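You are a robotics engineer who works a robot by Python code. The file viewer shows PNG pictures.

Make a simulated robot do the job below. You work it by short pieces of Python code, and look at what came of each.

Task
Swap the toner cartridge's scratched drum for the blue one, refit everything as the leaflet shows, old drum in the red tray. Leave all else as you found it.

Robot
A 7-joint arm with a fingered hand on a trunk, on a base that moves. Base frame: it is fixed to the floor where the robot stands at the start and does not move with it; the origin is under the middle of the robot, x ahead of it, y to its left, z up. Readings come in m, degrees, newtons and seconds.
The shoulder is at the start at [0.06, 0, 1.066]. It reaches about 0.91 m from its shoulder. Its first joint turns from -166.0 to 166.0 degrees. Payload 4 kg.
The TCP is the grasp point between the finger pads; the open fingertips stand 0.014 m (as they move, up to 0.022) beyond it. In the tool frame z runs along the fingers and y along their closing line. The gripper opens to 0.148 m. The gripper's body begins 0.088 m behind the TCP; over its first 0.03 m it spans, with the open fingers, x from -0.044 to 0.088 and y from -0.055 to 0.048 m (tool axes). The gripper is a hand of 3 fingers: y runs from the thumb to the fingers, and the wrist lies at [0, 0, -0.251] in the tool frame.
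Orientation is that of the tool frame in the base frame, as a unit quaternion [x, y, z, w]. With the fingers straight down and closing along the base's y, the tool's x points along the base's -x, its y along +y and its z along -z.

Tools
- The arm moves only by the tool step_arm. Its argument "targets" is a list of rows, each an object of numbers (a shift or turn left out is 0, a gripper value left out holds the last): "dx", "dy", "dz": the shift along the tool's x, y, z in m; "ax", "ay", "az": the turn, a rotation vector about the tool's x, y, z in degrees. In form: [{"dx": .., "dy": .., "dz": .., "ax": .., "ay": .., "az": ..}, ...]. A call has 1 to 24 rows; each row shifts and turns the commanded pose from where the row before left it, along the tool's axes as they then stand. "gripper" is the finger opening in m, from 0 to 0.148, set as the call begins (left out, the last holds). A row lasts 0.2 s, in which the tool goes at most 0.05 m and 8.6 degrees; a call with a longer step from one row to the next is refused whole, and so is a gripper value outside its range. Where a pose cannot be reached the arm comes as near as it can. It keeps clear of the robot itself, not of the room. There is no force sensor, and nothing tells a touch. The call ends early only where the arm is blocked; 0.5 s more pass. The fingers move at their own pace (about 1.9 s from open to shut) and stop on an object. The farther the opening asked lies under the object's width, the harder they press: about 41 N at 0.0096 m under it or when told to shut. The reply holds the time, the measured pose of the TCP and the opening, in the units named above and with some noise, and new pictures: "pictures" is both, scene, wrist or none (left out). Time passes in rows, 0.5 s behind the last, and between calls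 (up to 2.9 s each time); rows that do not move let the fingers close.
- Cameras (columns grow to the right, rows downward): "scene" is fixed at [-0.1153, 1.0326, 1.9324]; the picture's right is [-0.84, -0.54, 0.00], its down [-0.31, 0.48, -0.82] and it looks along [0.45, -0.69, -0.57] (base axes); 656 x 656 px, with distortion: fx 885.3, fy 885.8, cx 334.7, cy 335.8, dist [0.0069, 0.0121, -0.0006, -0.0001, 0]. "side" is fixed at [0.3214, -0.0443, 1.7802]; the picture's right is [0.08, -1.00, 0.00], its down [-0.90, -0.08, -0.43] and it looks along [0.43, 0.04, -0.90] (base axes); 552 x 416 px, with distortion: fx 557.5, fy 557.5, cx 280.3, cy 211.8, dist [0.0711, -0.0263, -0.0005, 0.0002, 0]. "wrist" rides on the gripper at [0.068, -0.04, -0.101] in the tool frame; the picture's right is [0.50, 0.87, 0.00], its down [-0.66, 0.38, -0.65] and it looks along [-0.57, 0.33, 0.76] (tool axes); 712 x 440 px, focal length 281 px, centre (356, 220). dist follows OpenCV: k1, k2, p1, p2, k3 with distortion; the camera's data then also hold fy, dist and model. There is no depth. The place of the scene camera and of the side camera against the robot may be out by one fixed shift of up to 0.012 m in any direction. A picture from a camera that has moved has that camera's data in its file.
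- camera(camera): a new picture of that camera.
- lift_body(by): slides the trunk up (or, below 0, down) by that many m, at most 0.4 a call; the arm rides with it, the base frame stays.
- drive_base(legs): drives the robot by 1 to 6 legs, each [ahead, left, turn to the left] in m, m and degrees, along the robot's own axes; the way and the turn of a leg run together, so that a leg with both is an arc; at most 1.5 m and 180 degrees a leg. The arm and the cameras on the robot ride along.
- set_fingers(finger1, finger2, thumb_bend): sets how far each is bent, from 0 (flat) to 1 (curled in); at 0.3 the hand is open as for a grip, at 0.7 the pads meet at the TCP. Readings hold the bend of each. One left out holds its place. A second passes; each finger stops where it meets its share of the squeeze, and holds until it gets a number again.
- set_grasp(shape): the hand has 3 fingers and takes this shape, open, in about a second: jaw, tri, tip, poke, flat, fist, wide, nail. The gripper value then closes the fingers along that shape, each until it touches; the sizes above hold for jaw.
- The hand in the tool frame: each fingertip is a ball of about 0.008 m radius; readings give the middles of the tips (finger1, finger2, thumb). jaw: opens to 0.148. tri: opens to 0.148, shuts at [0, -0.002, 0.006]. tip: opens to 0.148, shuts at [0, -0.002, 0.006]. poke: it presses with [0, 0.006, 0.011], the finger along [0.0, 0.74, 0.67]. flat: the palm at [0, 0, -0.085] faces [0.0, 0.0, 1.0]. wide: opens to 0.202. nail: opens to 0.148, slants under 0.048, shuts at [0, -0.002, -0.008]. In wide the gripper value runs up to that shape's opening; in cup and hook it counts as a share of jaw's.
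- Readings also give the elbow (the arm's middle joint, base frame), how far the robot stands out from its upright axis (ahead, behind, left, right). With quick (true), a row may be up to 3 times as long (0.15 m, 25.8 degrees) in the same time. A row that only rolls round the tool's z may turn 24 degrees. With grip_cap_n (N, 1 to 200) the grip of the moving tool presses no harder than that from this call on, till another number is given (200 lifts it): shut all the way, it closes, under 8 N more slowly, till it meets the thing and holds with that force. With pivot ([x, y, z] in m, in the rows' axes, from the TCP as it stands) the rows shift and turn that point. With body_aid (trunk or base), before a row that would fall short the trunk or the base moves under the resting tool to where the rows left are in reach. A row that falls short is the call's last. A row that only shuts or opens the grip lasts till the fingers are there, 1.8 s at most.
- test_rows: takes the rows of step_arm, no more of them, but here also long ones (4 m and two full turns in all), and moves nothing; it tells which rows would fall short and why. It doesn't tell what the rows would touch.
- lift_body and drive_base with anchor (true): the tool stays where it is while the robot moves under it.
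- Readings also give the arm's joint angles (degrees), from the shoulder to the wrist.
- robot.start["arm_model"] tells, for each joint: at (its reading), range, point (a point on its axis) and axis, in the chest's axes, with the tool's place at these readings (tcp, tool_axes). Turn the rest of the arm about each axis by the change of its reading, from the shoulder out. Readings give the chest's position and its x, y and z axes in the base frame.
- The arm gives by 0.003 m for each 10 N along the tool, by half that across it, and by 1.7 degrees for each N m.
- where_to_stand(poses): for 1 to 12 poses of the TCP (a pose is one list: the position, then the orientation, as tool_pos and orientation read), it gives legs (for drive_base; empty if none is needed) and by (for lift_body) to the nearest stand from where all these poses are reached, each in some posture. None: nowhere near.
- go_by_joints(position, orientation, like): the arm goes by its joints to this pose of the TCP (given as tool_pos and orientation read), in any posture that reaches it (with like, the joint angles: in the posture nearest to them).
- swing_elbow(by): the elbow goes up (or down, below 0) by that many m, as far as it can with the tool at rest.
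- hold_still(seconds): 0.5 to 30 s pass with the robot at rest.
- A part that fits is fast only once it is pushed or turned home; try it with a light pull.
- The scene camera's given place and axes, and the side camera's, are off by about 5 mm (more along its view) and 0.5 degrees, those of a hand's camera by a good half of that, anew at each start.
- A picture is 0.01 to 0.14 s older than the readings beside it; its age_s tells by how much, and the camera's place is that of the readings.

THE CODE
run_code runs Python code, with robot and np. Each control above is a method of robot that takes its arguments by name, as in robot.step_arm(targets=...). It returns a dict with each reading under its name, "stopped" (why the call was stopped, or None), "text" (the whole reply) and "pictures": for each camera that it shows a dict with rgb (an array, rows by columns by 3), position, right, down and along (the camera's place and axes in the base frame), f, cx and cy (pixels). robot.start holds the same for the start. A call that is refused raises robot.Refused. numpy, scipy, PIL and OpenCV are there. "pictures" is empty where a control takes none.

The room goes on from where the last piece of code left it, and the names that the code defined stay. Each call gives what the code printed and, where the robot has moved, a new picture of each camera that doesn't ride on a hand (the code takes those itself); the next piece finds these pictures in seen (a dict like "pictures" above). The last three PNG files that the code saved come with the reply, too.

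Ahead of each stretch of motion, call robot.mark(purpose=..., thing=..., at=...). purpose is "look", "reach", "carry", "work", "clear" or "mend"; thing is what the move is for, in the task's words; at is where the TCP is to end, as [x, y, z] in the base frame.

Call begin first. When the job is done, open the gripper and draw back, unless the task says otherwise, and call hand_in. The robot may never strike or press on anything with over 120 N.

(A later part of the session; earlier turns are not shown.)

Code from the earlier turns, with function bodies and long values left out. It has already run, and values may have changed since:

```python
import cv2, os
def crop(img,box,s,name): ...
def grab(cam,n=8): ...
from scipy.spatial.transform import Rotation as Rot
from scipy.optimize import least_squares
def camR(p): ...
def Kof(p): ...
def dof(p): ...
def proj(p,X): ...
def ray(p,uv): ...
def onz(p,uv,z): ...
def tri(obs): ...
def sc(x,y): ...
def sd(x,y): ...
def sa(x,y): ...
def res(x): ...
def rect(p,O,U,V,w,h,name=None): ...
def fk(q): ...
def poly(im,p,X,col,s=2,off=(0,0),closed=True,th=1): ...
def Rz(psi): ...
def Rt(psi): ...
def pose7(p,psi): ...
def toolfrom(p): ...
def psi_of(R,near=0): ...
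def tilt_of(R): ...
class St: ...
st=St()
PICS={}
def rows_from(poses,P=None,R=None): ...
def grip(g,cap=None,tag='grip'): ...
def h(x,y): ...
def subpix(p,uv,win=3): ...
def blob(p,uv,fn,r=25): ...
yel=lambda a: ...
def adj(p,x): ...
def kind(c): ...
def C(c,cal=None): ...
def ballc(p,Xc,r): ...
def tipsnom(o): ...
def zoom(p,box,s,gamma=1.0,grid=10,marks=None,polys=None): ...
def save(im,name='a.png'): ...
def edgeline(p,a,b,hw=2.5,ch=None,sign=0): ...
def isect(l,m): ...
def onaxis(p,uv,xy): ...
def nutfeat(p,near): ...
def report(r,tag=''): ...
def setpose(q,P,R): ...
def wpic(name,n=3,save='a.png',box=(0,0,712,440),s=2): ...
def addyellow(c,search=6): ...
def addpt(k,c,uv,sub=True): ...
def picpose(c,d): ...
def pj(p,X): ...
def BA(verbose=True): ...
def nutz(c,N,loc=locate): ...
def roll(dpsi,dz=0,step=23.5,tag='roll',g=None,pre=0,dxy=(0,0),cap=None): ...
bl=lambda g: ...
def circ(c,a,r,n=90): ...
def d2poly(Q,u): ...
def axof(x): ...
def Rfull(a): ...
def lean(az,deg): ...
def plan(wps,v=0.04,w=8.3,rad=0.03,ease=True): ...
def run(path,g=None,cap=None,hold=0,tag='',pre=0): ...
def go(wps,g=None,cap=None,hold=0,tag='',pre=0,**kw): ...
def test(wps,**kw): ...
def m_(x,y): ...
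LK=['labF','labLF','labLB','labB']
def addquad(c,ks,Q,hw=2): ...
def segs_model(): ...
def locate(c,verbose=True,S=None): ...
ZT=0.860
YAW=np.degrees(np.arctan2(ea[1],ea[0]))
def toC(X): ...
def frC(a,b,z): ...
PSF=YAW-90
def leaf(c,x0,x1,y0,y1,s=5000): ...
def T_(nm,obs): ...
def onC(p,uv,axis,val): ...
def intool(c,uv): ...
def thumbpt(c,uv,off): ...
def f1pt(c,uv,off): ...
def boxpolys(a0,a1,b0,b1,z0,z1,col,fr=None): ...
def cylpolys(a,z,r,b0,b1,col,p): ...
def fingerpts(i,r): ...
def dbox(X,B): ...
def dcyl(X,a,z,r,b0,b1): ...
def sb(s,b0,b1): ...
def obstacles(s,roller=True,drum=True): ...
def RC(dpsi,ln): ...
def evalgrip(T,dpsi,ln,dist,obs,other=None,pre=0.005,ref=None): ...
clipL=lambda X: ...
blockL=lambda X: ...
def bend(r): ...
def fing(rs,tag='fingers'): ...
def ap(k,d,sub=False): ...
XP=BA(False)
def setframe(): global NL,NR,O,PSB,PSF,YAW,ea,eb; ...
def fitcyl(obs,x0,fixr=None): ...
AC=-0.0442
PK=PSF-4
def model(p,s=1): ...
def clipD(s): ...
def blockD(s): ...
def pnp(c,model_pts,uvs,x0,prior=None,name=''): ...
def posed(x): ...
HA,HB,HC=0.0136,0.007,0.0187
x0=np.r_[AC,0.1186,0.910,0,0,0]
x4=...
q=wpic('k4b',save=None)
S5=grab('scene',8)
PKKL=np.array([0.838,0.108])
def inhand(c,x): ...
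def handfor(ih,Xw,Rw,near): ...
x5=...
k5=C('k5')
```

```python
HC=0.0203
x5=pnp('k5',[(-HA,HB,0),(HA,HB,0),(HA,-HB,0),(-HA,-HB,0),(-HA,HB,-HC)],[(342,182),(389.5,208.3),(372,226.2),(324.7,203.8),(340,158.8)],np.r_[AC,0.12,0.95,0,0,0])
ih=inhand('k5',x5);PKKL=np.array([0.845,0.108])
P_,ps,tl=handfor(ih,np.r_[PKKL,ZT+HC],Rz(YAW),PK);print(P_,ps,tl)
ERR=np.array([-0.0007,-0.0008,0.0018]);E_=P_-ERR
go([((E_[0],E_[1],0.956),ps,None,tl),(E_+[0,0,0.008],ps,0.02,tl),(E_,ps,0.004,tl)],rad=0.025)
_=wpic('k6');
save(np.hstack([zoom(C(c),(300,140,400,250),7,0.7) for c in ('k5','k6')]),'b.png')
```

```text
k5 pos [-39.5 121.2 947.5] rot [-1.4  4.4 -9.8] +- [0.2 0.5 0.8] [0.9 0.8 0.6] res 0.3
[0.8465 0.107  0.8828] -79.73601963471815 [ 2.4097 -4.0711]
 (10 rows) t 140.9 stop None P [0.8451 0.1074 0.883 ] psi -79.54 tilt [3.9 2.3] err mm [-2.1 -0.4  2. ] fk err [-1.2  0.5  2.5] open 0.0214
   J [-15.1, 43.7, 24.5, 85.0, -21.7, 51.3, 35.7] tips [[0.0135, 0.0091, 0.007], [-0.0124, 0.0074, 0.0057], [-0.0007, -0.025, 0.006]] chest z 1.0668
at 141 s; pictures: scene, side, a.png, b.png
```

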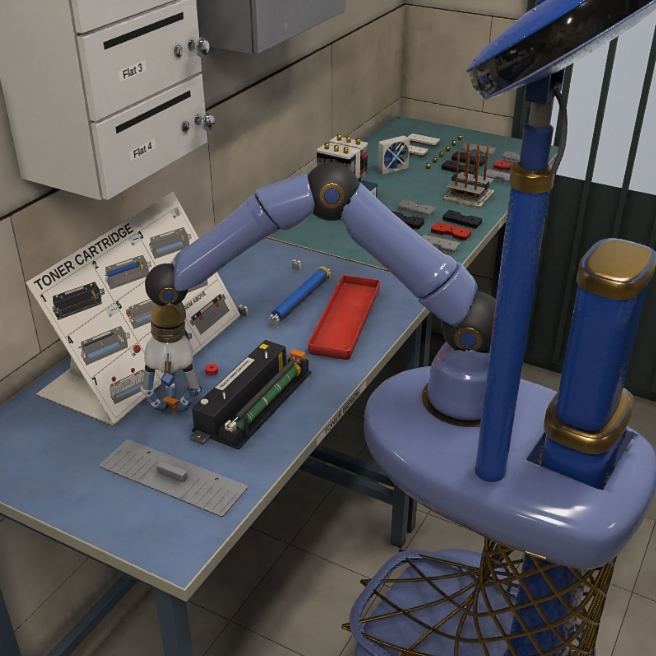

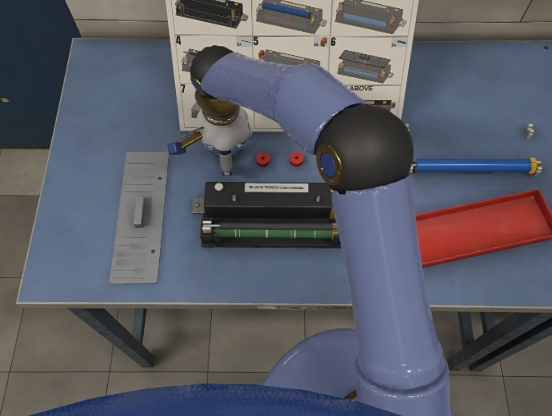

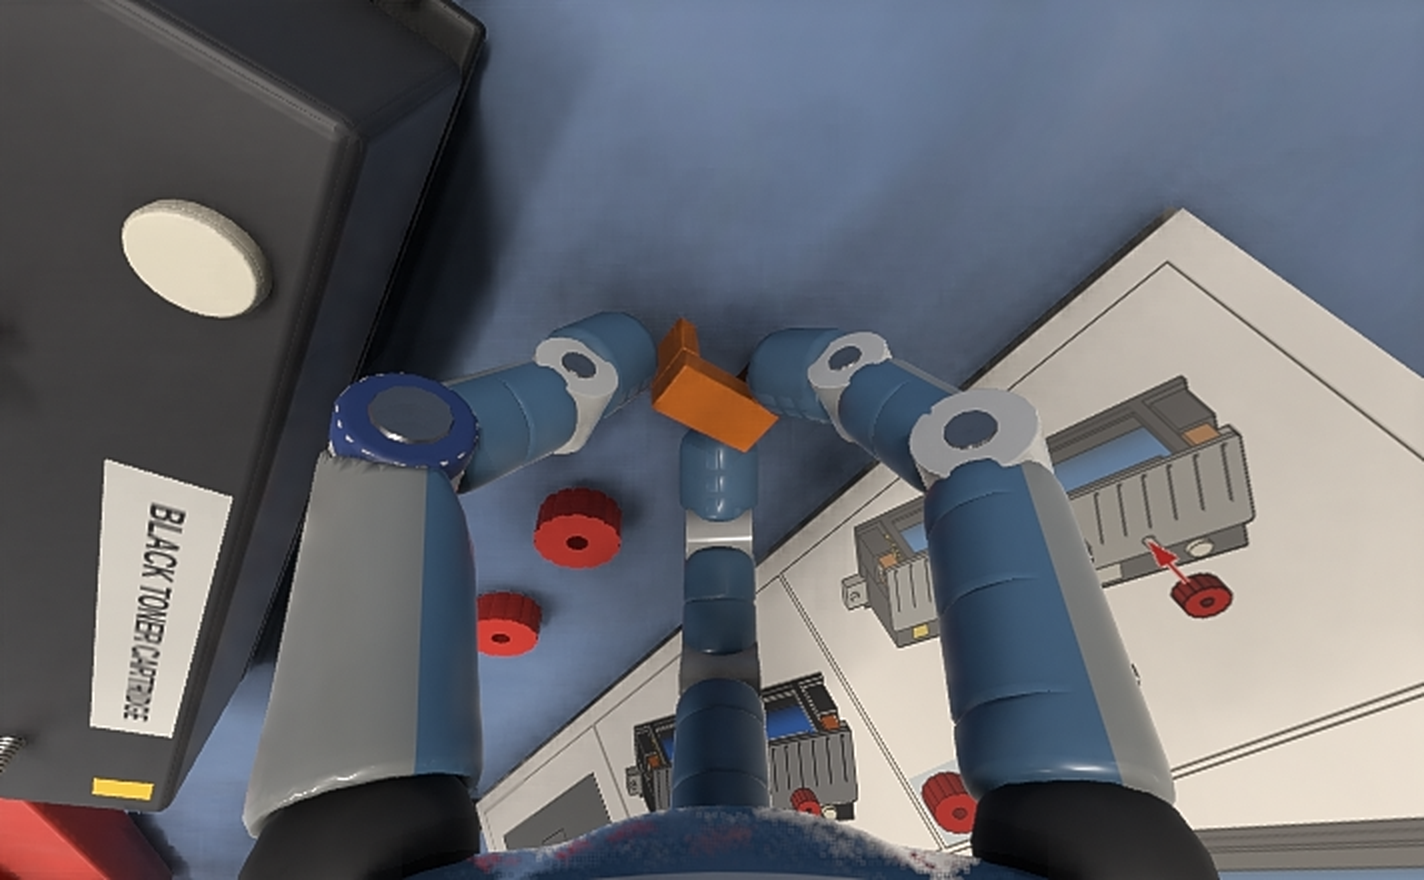

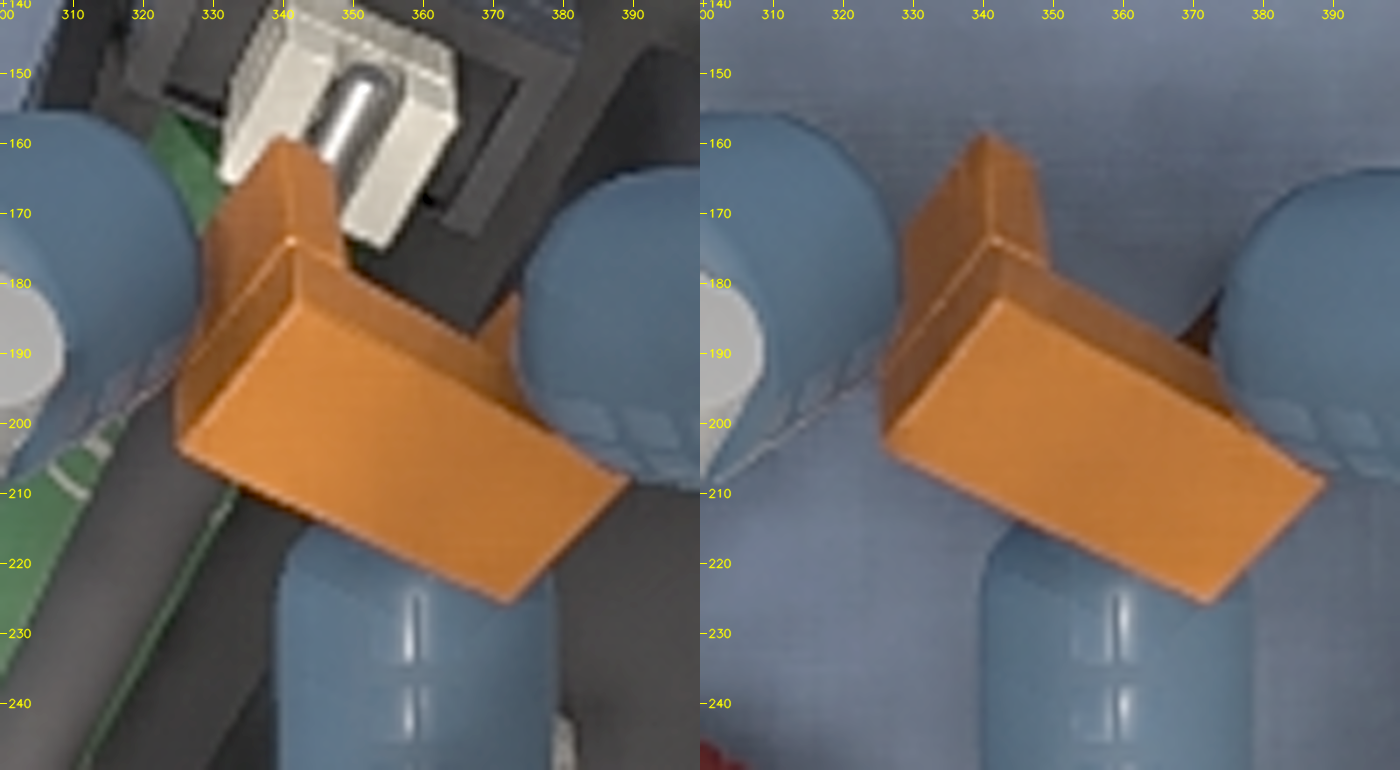

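```python
refR=np.array([AC,-0.1186,0.910]);TKR=refR+np.array([6.3,-0.9,1.0])*1e-3
RKR=np.array(evalgrip(TKR,2.5,0,clipD(-1),obstacles(-1),blockD(-1),ref=refR))
robot.mark(purpose="clear",thing="left orange clip",at=[0.845,0.107,0.92])
fing(np.array([0.0208,0.0195,0.0305]))
G=frC(*TKR);PK=PSF+2.5
robot.mark(purpose="reach",thing="right orange clip",at=list(map(float,G)))
go([((st.P[0],st.P[1],0.945),st.psi,0.02,st.tl),((0.79,0.0,0.968),PK),((G[0]+0.002,G[1]+0.004,0.962),PK),(G-ERR+[0,0,0.024],PK,0.015)],rad=0.025)
_=wpic('r0');locate('r0');print((toC(PICS['r0']['P'])-TKR)*1000)
save(zoom(C('r0'),(290,120,430,250),9,0.7,polys=model(C('r0'),-1)),'b.png')
```

```text
T [ 6.3 -0.9  1. ] dpsi 2.5 lean 0 
   f0 r 14.9 (touch 17.7) ball [13.2 12.3 -6. ] hop 0.9 drum 4.0 roll 3.8 other -0.2
   f1 r 13.7 (touch 16.5) ball [ 13.7 -12.5  -6. ]  other -0.0
   f2 r 25.4 (touch 27.9) ball [-19.1  -2.   -6. ]  other 2.6
fingers t 141.8 stop None P [0.8453 0.1073 0.8831] psi -79.54 tilt [3.9  2.31] err mm [-1.9 -0.5  2.1] fk err [-0.7 -0.3  1.6] open 0.0313
   J [-15.0, 43.7, 24.5, 85.0, -21.7, 51.3, 35.7] tips [[0.0175, 0.0115, 0.0062], [-0.0178, 0.011, 0.0064], [0.0008, -0.032, 0.0061]] chest z 1.0668
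   bend [0.63, 0.63, 0.58] r [20.905  20.9148 32.    ] asked [20.8 19.5 30.5]
 (12 rows) t 144.7 stop None P [ 0.7156 -0.1178  0.9352] psi -82.78 tilt [0.09 0.17] err mm [-0.5 -1.5  2. ] fk err [-1.  -0.6  1.2] open 0.0312
   J [14.4, 11.1, 26.5, 125.9, -6.7, 44.3, 9.5] tips [[0.0175, 0.0115, 0.0062], [-0.0186, 0.011, 0.0061], [0.0008, -0.032, 0.0061]] chest z 1.0672
  located r0 [ 0.7159 -0.1173  0.9341] [ 0.2  0.5 -1.1] n 49 med res 0.01 cmd err [-0.2 -1.   0.9]
[ 0.4581 -0.2401 23.0767]
at 145 s; pictures: scene, side, a.png, b.png
```

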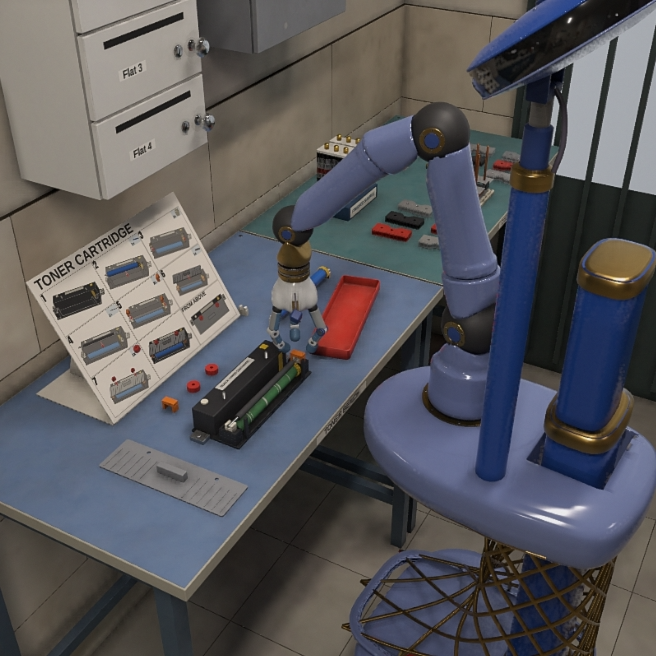

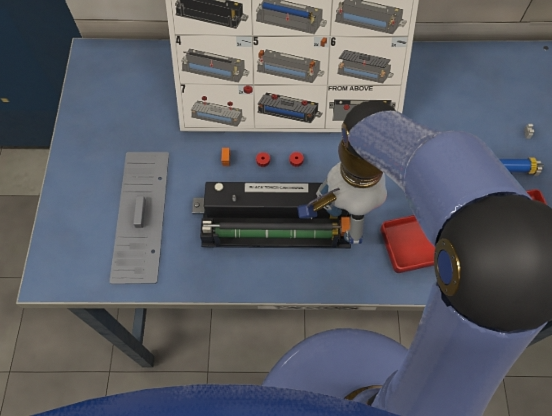

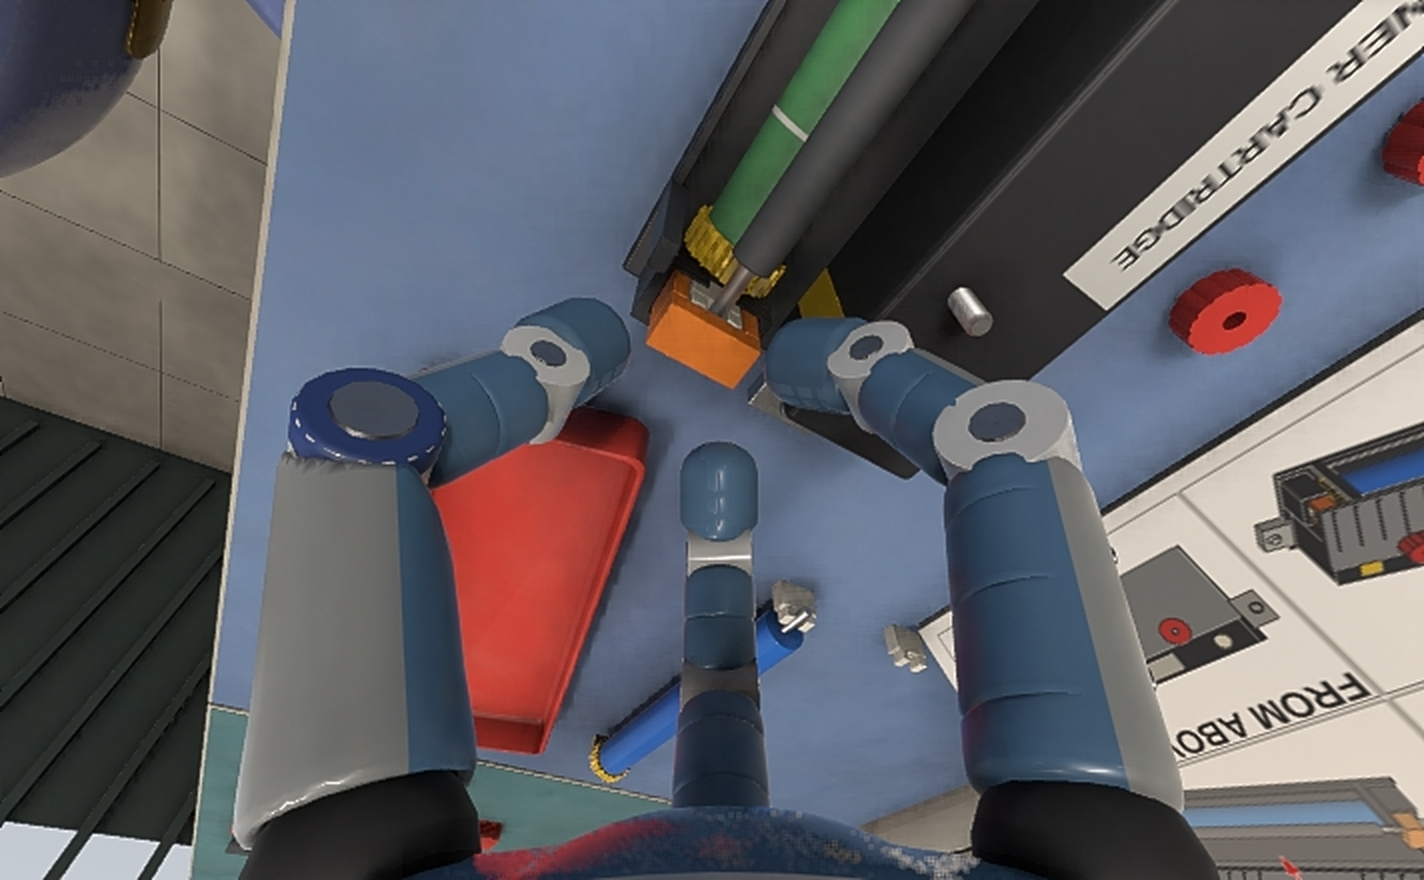

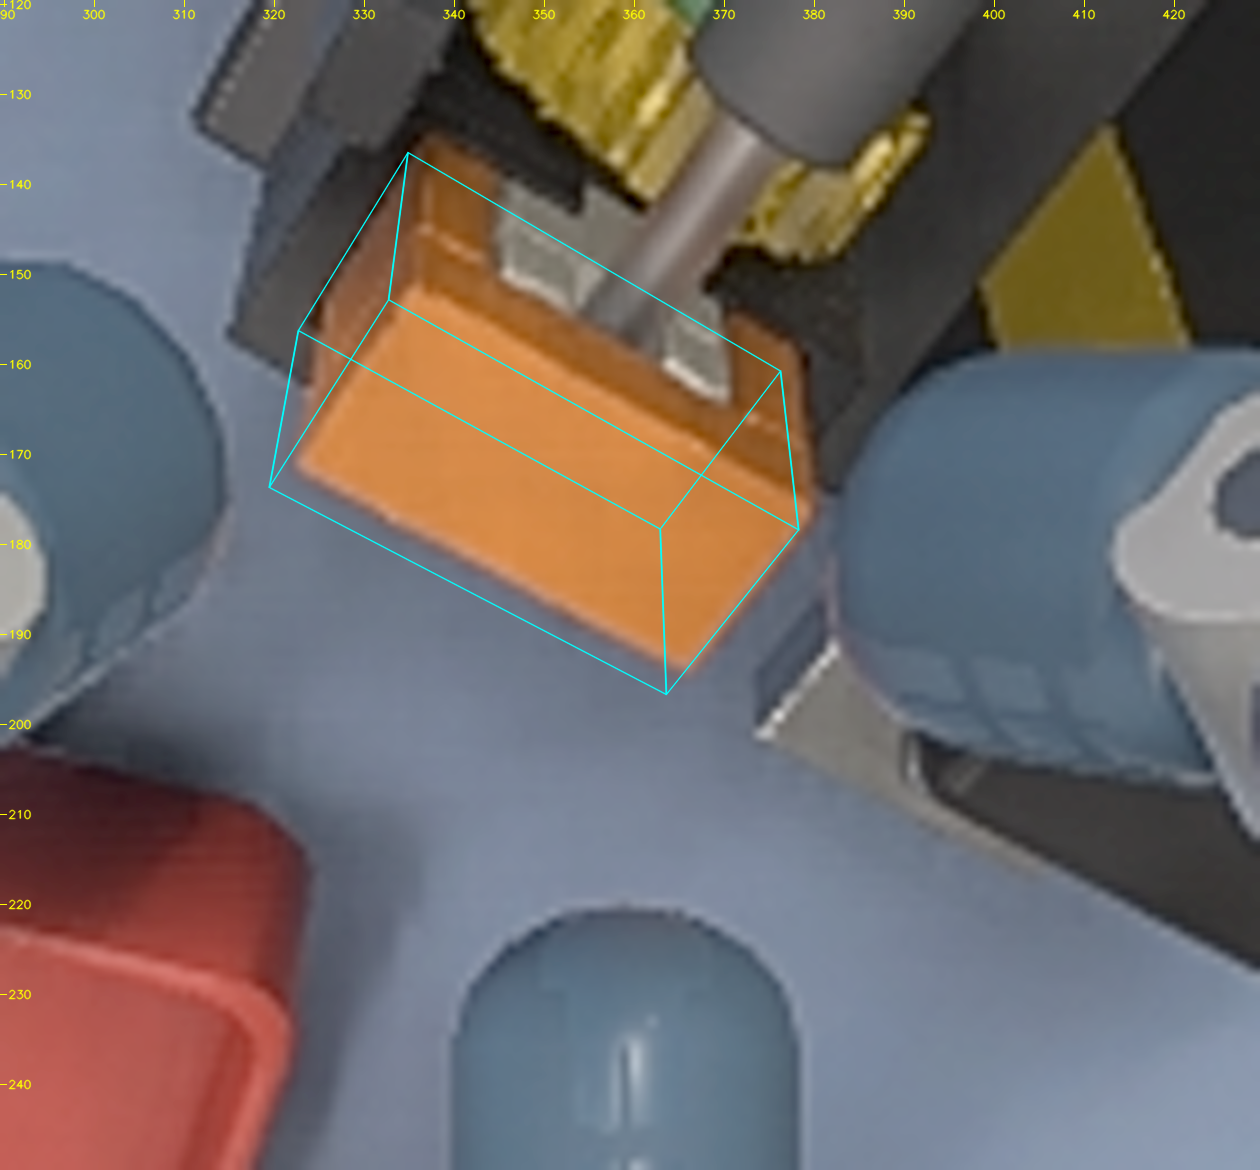

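```python
mk=lambda c,ks:[(proj(C(c),XP[k])[0],(255,0,0)) for k in ks]
save(zoom(C('r0'),(460,90,660,200),7,0.7,marks=mk('r0',['labF','labB','studR']),polys=[(np.array([XP[k] for k in LK]),(0,255,0))]),'a.png')
xr=pnp('r0',[(-HA,HB,0),(HA,HB,0),(HA,-HB,0),(-HA,-HB,0),(-HA,HB,-HC),(HA,HB,-HC)],[(335.8,151),(380,176),(365.5,194.3),(322.3,171.2),(337.3,134),(378,158.3)],np.r_[AC,-0.1186,0.910,0,0,0],prior=np.r_[.003,.003,.0003,.003,.003,.01])
```

```text
r0 pos [ -43.6 -117.2  909.7] rot [-0.1  0.  -0.2] +- [0.1 0.2 0.3] [0.2 0.2 0.4] res 0.8
at 145 s; pictures: a.png
```

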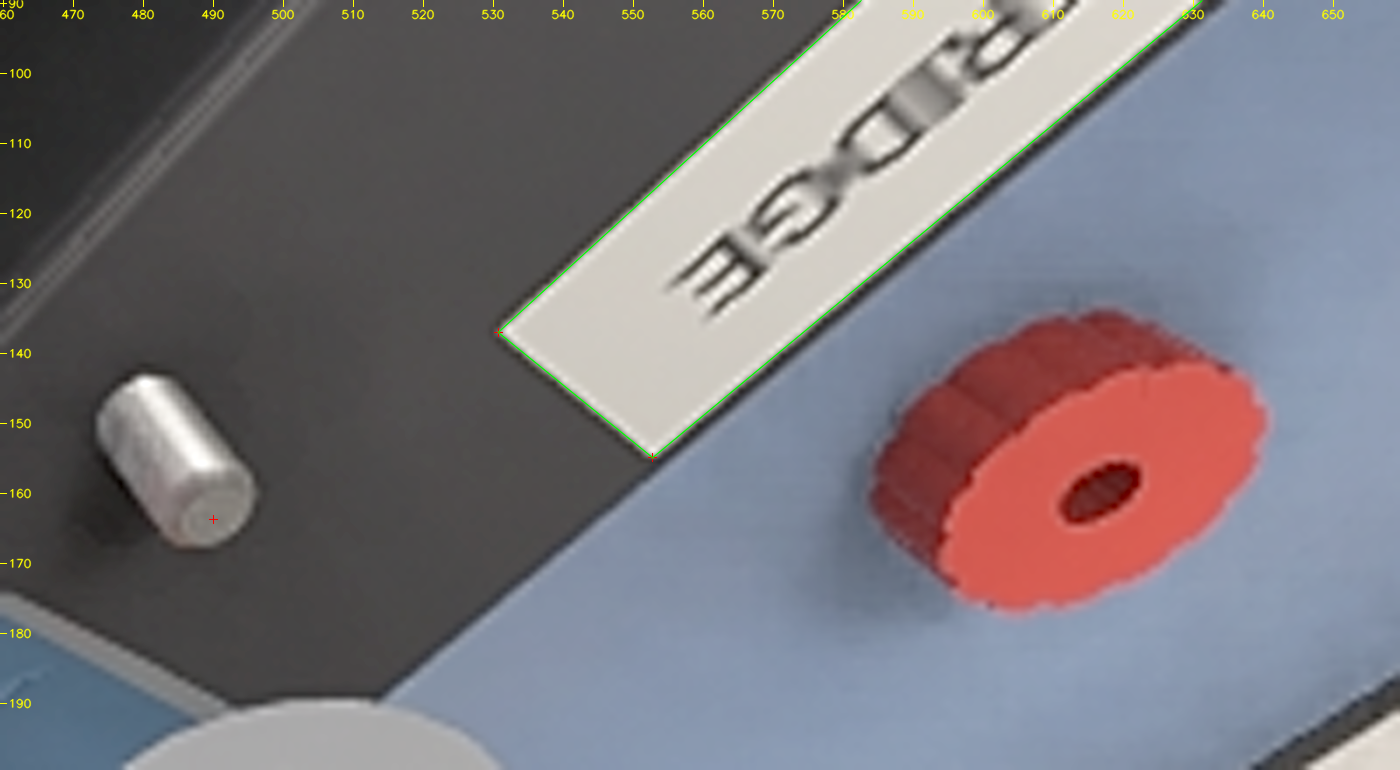

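```python
CLIPPTS=[(-HA,HB,0),(HA,HB,0),(HA,-HB,0),(-HA,-HB,0),(-HA,HB,-HC),(HA,HB,-HC)]
go([(G-ERR+[0.0,0.0011,0.0],PK)],v=0.008)
_=wpic('r1',save=None);locate('r1');print((toC(PICS['r1']['P'])-TKR)*1000)
save(zoom(C('r1'),(290,130,430,260),9,0.7,polys=model(C('r1'),-1)),'b.png')
```

```text
(5 rows) t 145.9 stop None P [ 0.7157 -0.1157  0.9111] psi -82.81 tilt [-0.01  0.19] err mm [-0.4 -0.5  1.9] fk err [-0.6 -0.4  1.5] open 0.0312
   J [13.0, 14.3, 25.6, 127.2, -9.2, 40.2, 11.9] tips [[0.0175, 0.0115, 0.0062], [-0.0186, 0.011, 0.0061], [0.0008, -0.032, 0.0061]] chest z 1.0672
  located r1 [ 0.7155 -0.1159  0.9104] [-0.1 -0.2 -0.7] n 52 med res 0.1 cmd err [-0.6 -0.7  1.2]
[ 0.2241  1.1827 -0.5698]
at 146 s; pictures: scene, side, b.png
```

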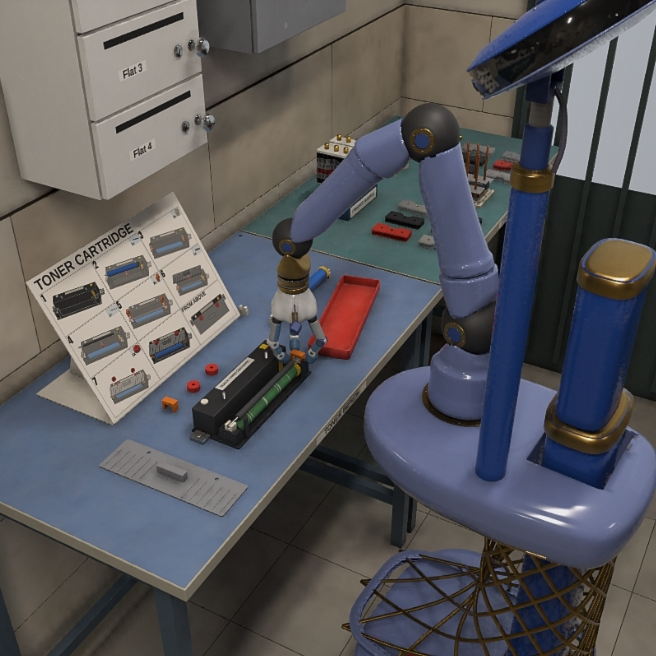

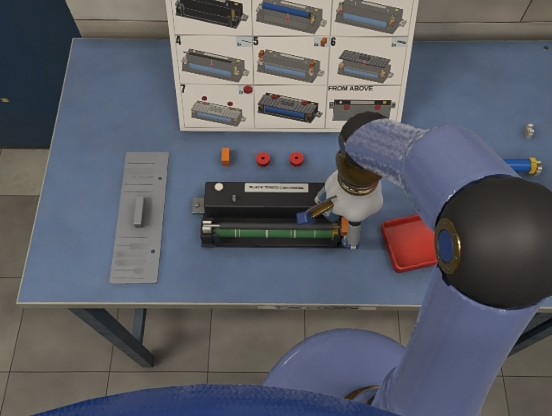

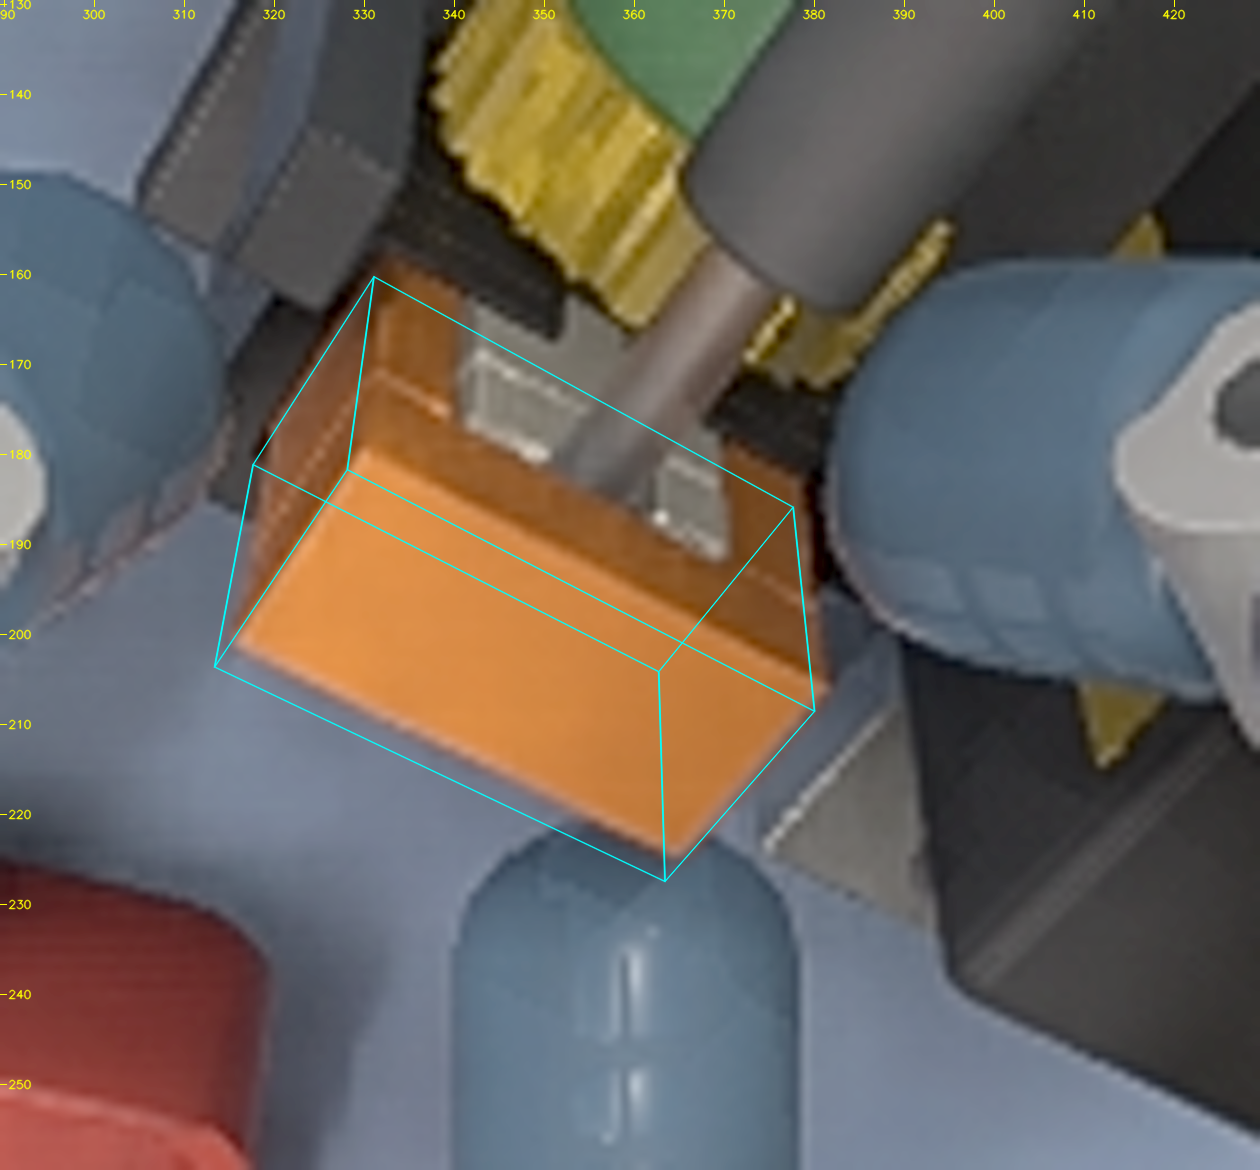

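```python
xr=pnp('r1',CLIPPTS,[(329.8,179),(381.7,206),(364.7,225),(315.3,201.2),(332.6,157.5),(378.7,183)],np.r_[AC,-0.1186,0.910,0,0,0],prior=np.r_[.003,.003,.001,.005,.005,.01])
def boxD(x,hs): return lambda X:dbox(Rot.from_rotvec(x[3:]).inv().apply(X-x[:3]),hs)
CLIPBOX=(-HA,HA,-HB,HB,-HC,0)
RKR=np.array(evalgrip(toC(PICS['r1']['P']),2.5,0,boxD(xr,CLIPBOX),obstacles(-1),blockD(-1),ref=xr[:3]))
fing(RKR+np.array([-0.002,-0.002,-0.0002]))
_=wpic('r2',save=None);locate('r2')
robot.mark(purpose="work",thing="right orange clip (pull off)",at=list(map(float,G+[0,0,0.03])))
go([(st.P+[0,0,0.008],PK,0.002),(st.P+[0,0,0.032],PK,0.007)],rad=0.001)
_=wpic('r3',save=None);locate('r3')
save(np.hstack([zoom(C(c),(300,120,400,250),7,0.7) for c in ('r2','r3')]),'b.png')
```

```text
r1 pos [ -43.8 -118.   908.7] rot [-0.2 -0.1  0. ] +- [0.2 0.4 0.6] [0.3 0.3 0.3] res 0.7
T [ 6.1 -0.3  1.7] dpsi 2.5 lean 0 
   f0 r 14.3 (touch 17.2) ball [12.7 12.4 -5.3] hop 0.7 drum 3.5 roll 3.3 other 0.3
   f1 r 14.4 (touch 17.2) ball [ 13.8 -12.4  -5.3]  other -0.1
   f2 r 25.1 (touch 27.7) ball [-19.   -1.4  -5.3] post 4.3 other 2.1
fingers t 147.2 stop None P [ 0.7158 -0.1155  0.9116] psi -82.81 tilt [0.03 0.19] err mm [-0.3 -0.3  2.4] fk err [-0.5 -0.4  1.7] open 0.0209
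   J [13.0, 14.3, 25.6, 127.2, -9.2, 40.2, 11.9] tips [[0.0134, 0.0071, 0.0076], [-0.013, 0.0069, 0.0073], [-0.0005, -0.0252, 0.0061]] chest z 1.0672
   bend [0.66, 0.66, 0.6] r [15.1544 14.708  25.2   ] asked [12.3 12.4 24.9]
  located r2 [ 0.716  -0.1156  0.9106] [ 0.2 -0.2 -1. ] n 40 med res 0.08 cmd err [-0.1 -0.4  1.4]
 (9 rows) t 149.3 stop None P [ 0.7156 -0.1164  0.9434] psi -82.84 tilt [0.07 0.12] err mm [-0.5 -1.2  2.2] fk err [ 0.5 -0.5  2.6] open 0.0193
   J [14.2, 10.1, 26.4, 125.1, -6.0, 45.8, 8.9] tips [[0.0134, 0.0076, 0.0063], [-0.013, 0.0069, 0.0073], [0.0012, -0.0246, 0.0043]] chest z 1.0672
  located r3 [ 0.7159 -0.116   0.9431] [ 0.3  0.4 -0.3] n 54 med res 0.09 cmd err [-0.2 -0.8  1.9]
at 149 s; pictures: scene, side, b.png
```

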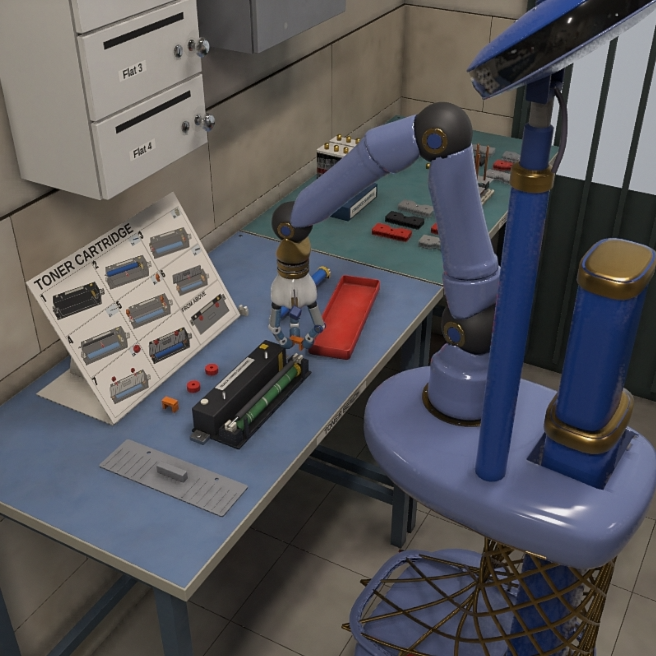

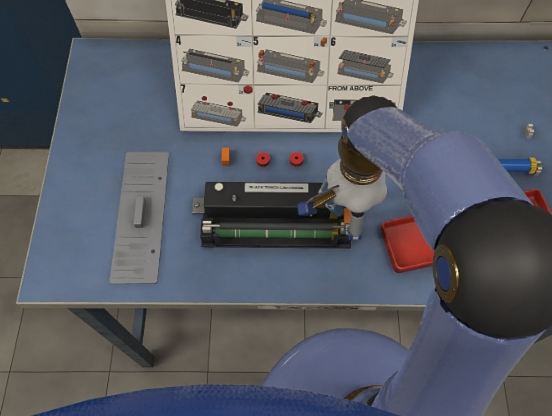

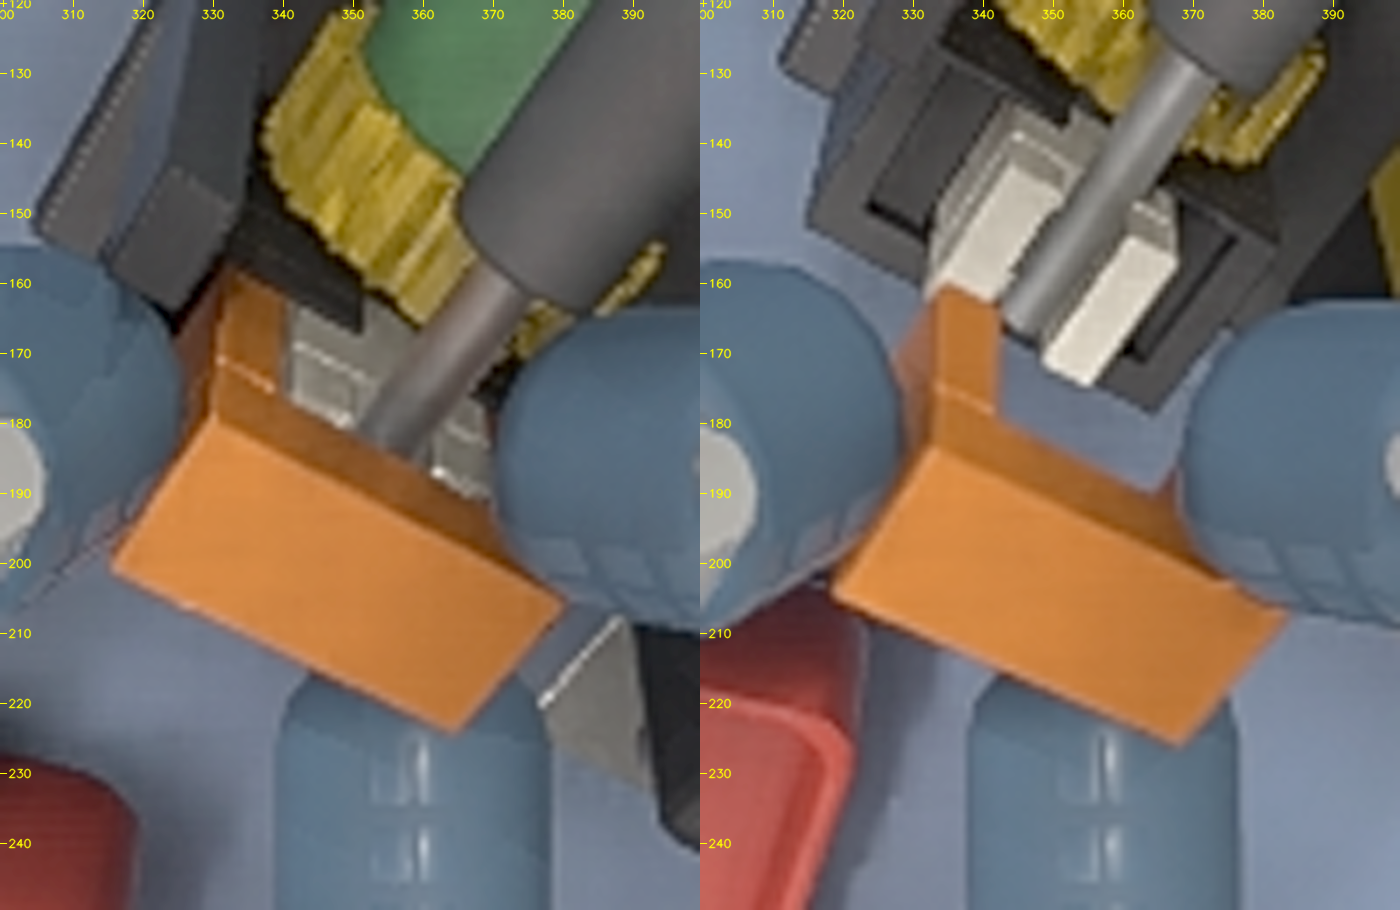

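```python
xr3=pnp('r3',CLIPPTS[:5],[(333.3,183.3),(383.7,207.5),(368,226.5),(318.3,204.2),(334.5,159.8)],np.r_[AC,-0.118,0.941,0,0,0])
ih=inhand('r3',xr3);PKKR=np.array([0.860,-0.088])
P_,ps,tl=handfor(ih,np.r_[PKKR,ZT+HC-0.0005],Rz(YAW),PK);print(P_,ps,tl)
ERR=np.array([-0.001,-0.0007,0.002]);E_=P_-ERR
robot.mark(purpose="carry",thing="right orange clip, to the bench behind the cartridge",at=list(map(float,P_)))
go([((0.73,-0.116,0.957),PK,0.02),((E_[0],E_[1],0.957),ps,None,tl),(E_+[0,0,0.008],ps,0.02,tl),(E_,ps,0.004,tl)],rad=0.025)
_=wpic('r4');
save(np.hstack([zoom(C(c),(300,140,400,250),7,0.7) for c in ('r3','r4')]),'b.png')
```

```text
r3 pos [ -41.1 -119.3  940.2] rot [-0.1  1.5  0.8] +- [0.3 0.5 0.8] [0.9 0.8 0.7] res 0.5
[ 0.8636 -0.0869  0.8828] -83.63554784914481 [ 0.32   -1.6039]
 (11 rows) t 151.9 stop None P [ 0.8644 -0.0874  0.8826] psi -83.39 tilt [1.59 0.37] err mm [-0.2 -1.2  1.8] fk err [ 0.6 -0.7  2.3] open 0.0224
   J [5.8, 37.4, 22.3, 95.9, -17.8, 48.6, 17.4] tips [[0.0126, 0.0086, 0.0066], [-0.0128, 0.0086, 0.0058], [0.0002, -0.0269, 0.0061]] chest z 1.0667
at 152 s; pictures: scene, side, a.png, b.png
```

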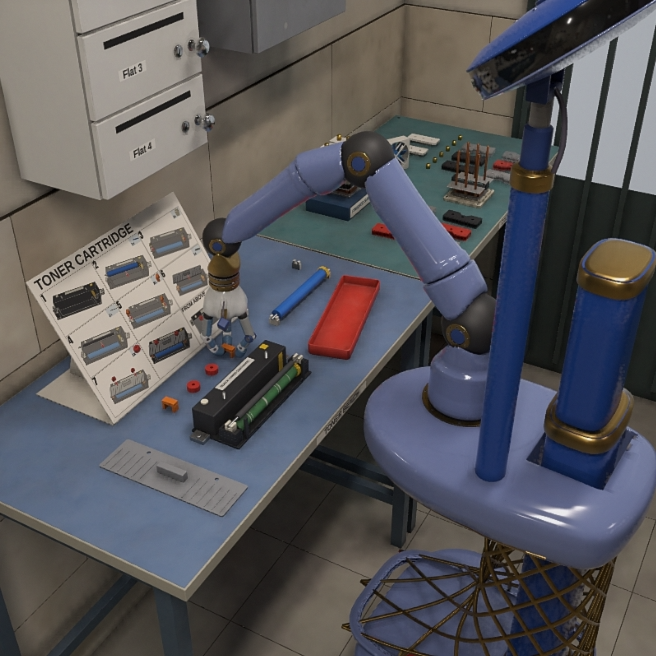

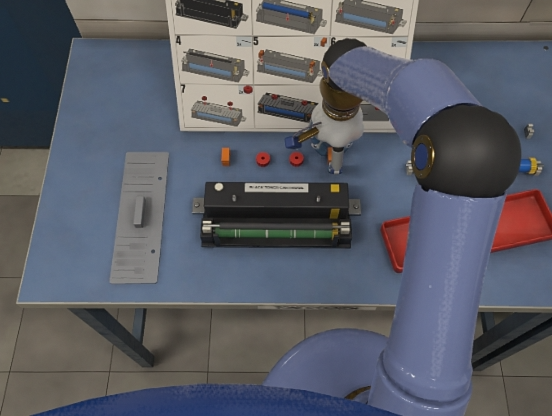

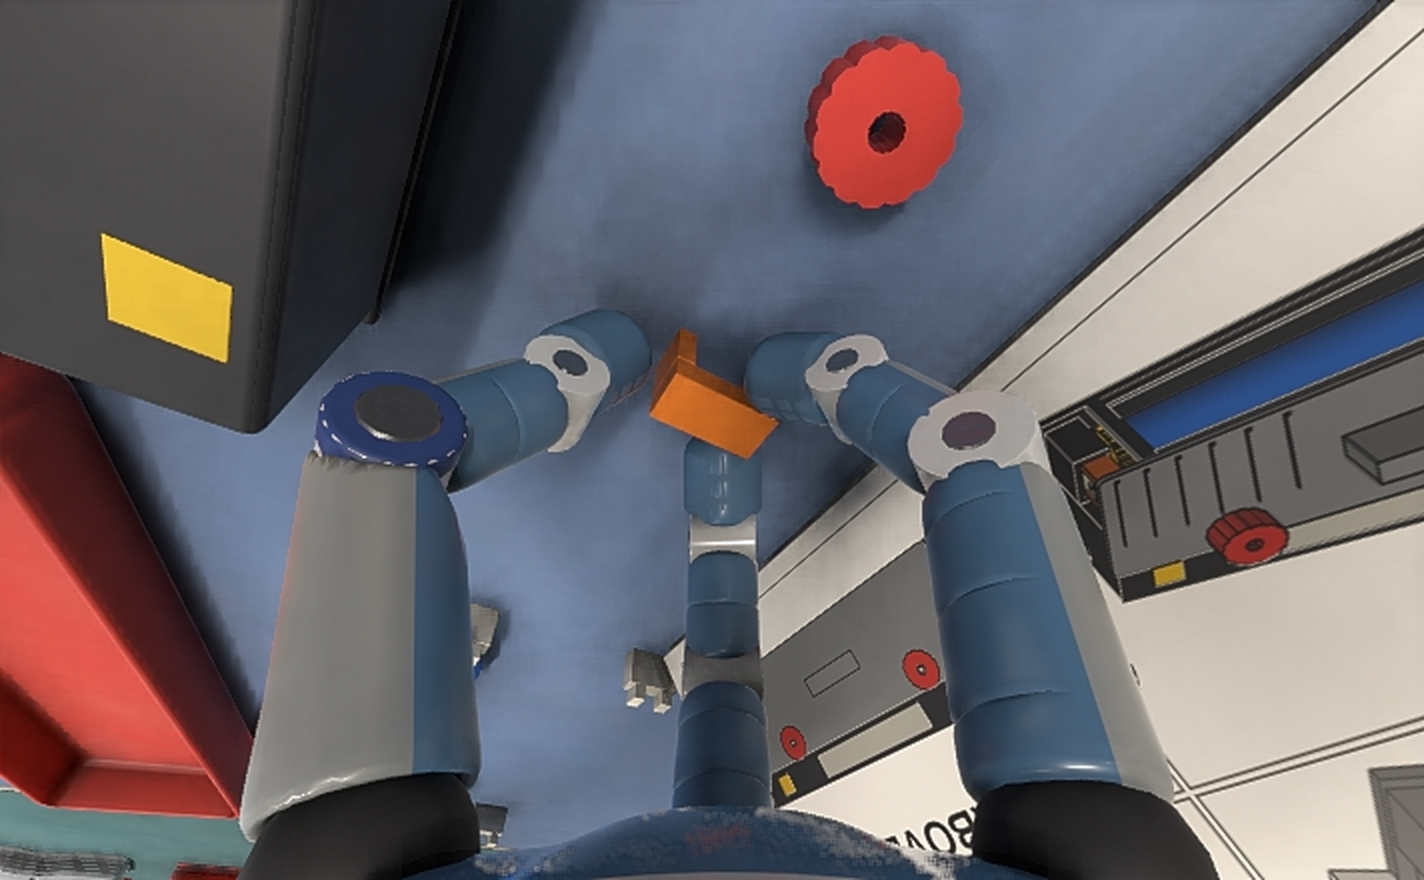

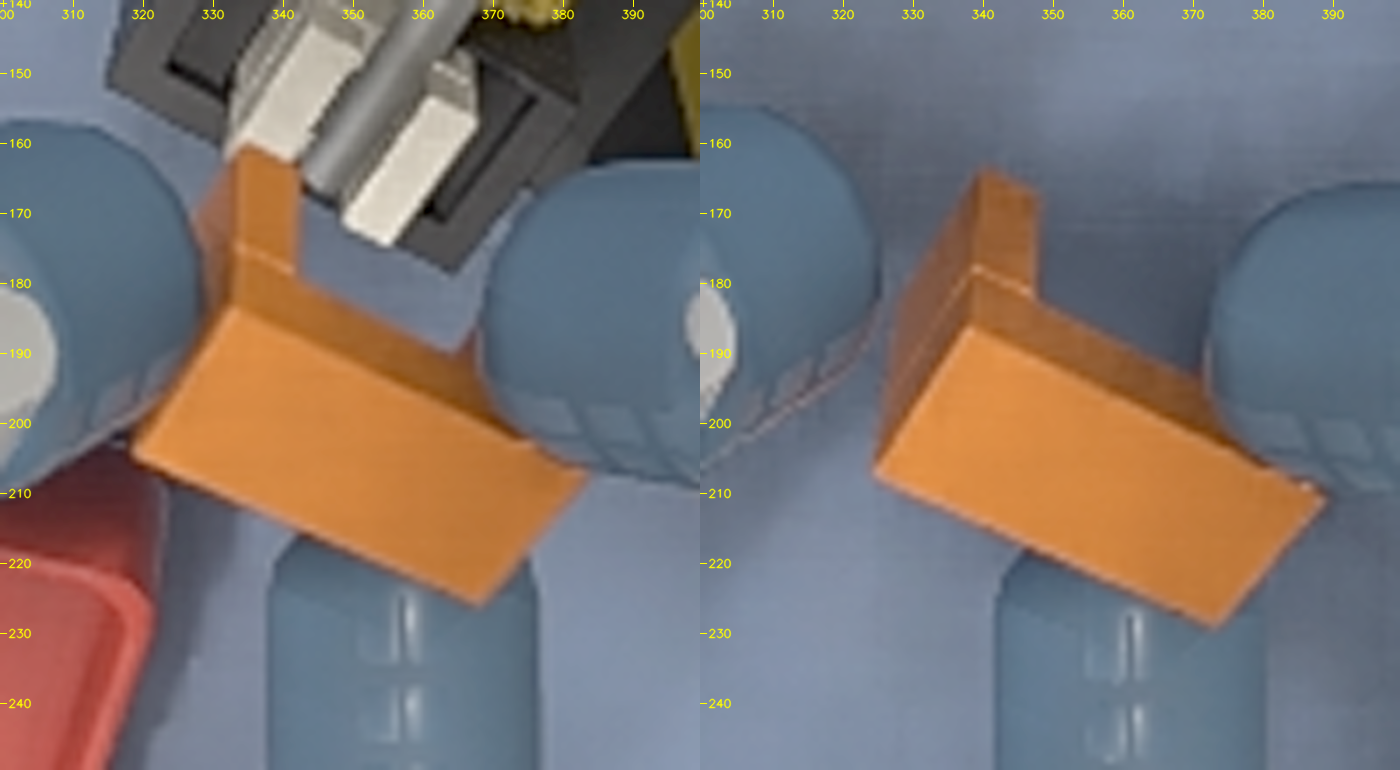

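```python
locate('r4')
def tiles(X,cs,r=24,s=8,gamma=0.8,cols=4,polys=None):
    t=[]
    for c in cs:
        p=C(c);u=proj(p,X)[0].astype(int);im=zoom(p,(u[0]-r,u[1]-r,u[0]+r,u[1]+r),s,gamma,10,polys=polys(p) if callable(polys) else polys);cv2.putText(im,c,(im.shape[1]-50,im.shape[0]-8),0,0.6,(255,255,255),1);t.append(im)
    while len(t)%cols: t.append(t[0]*0)
    return np.vstack([np.hstack(t[i:i+cols]) for i in range(0,len(t),cols)])
save(np.vstack([tiles([0.930,-0.2235,0.878],['w2','w3','r0','r4']),tiles([0.949,-0.451,0.878],['w1','w2','w3','r4']),np.hstack([tiles([0.930,-0.2235,0.878],['S','D'],12,16,cols=2),tiles([0.949,-0.451,0.878],['S','D'],12,16,cols=2)])]),'a.png')
```

```text
located r4 [ 0.8646 -0.087   0.8827] [0.2 0.4 0.2] n 44 med res 0.1 cmd err [-0.1 -0.7  2. ]
at 152 s; pictures: a.png
```

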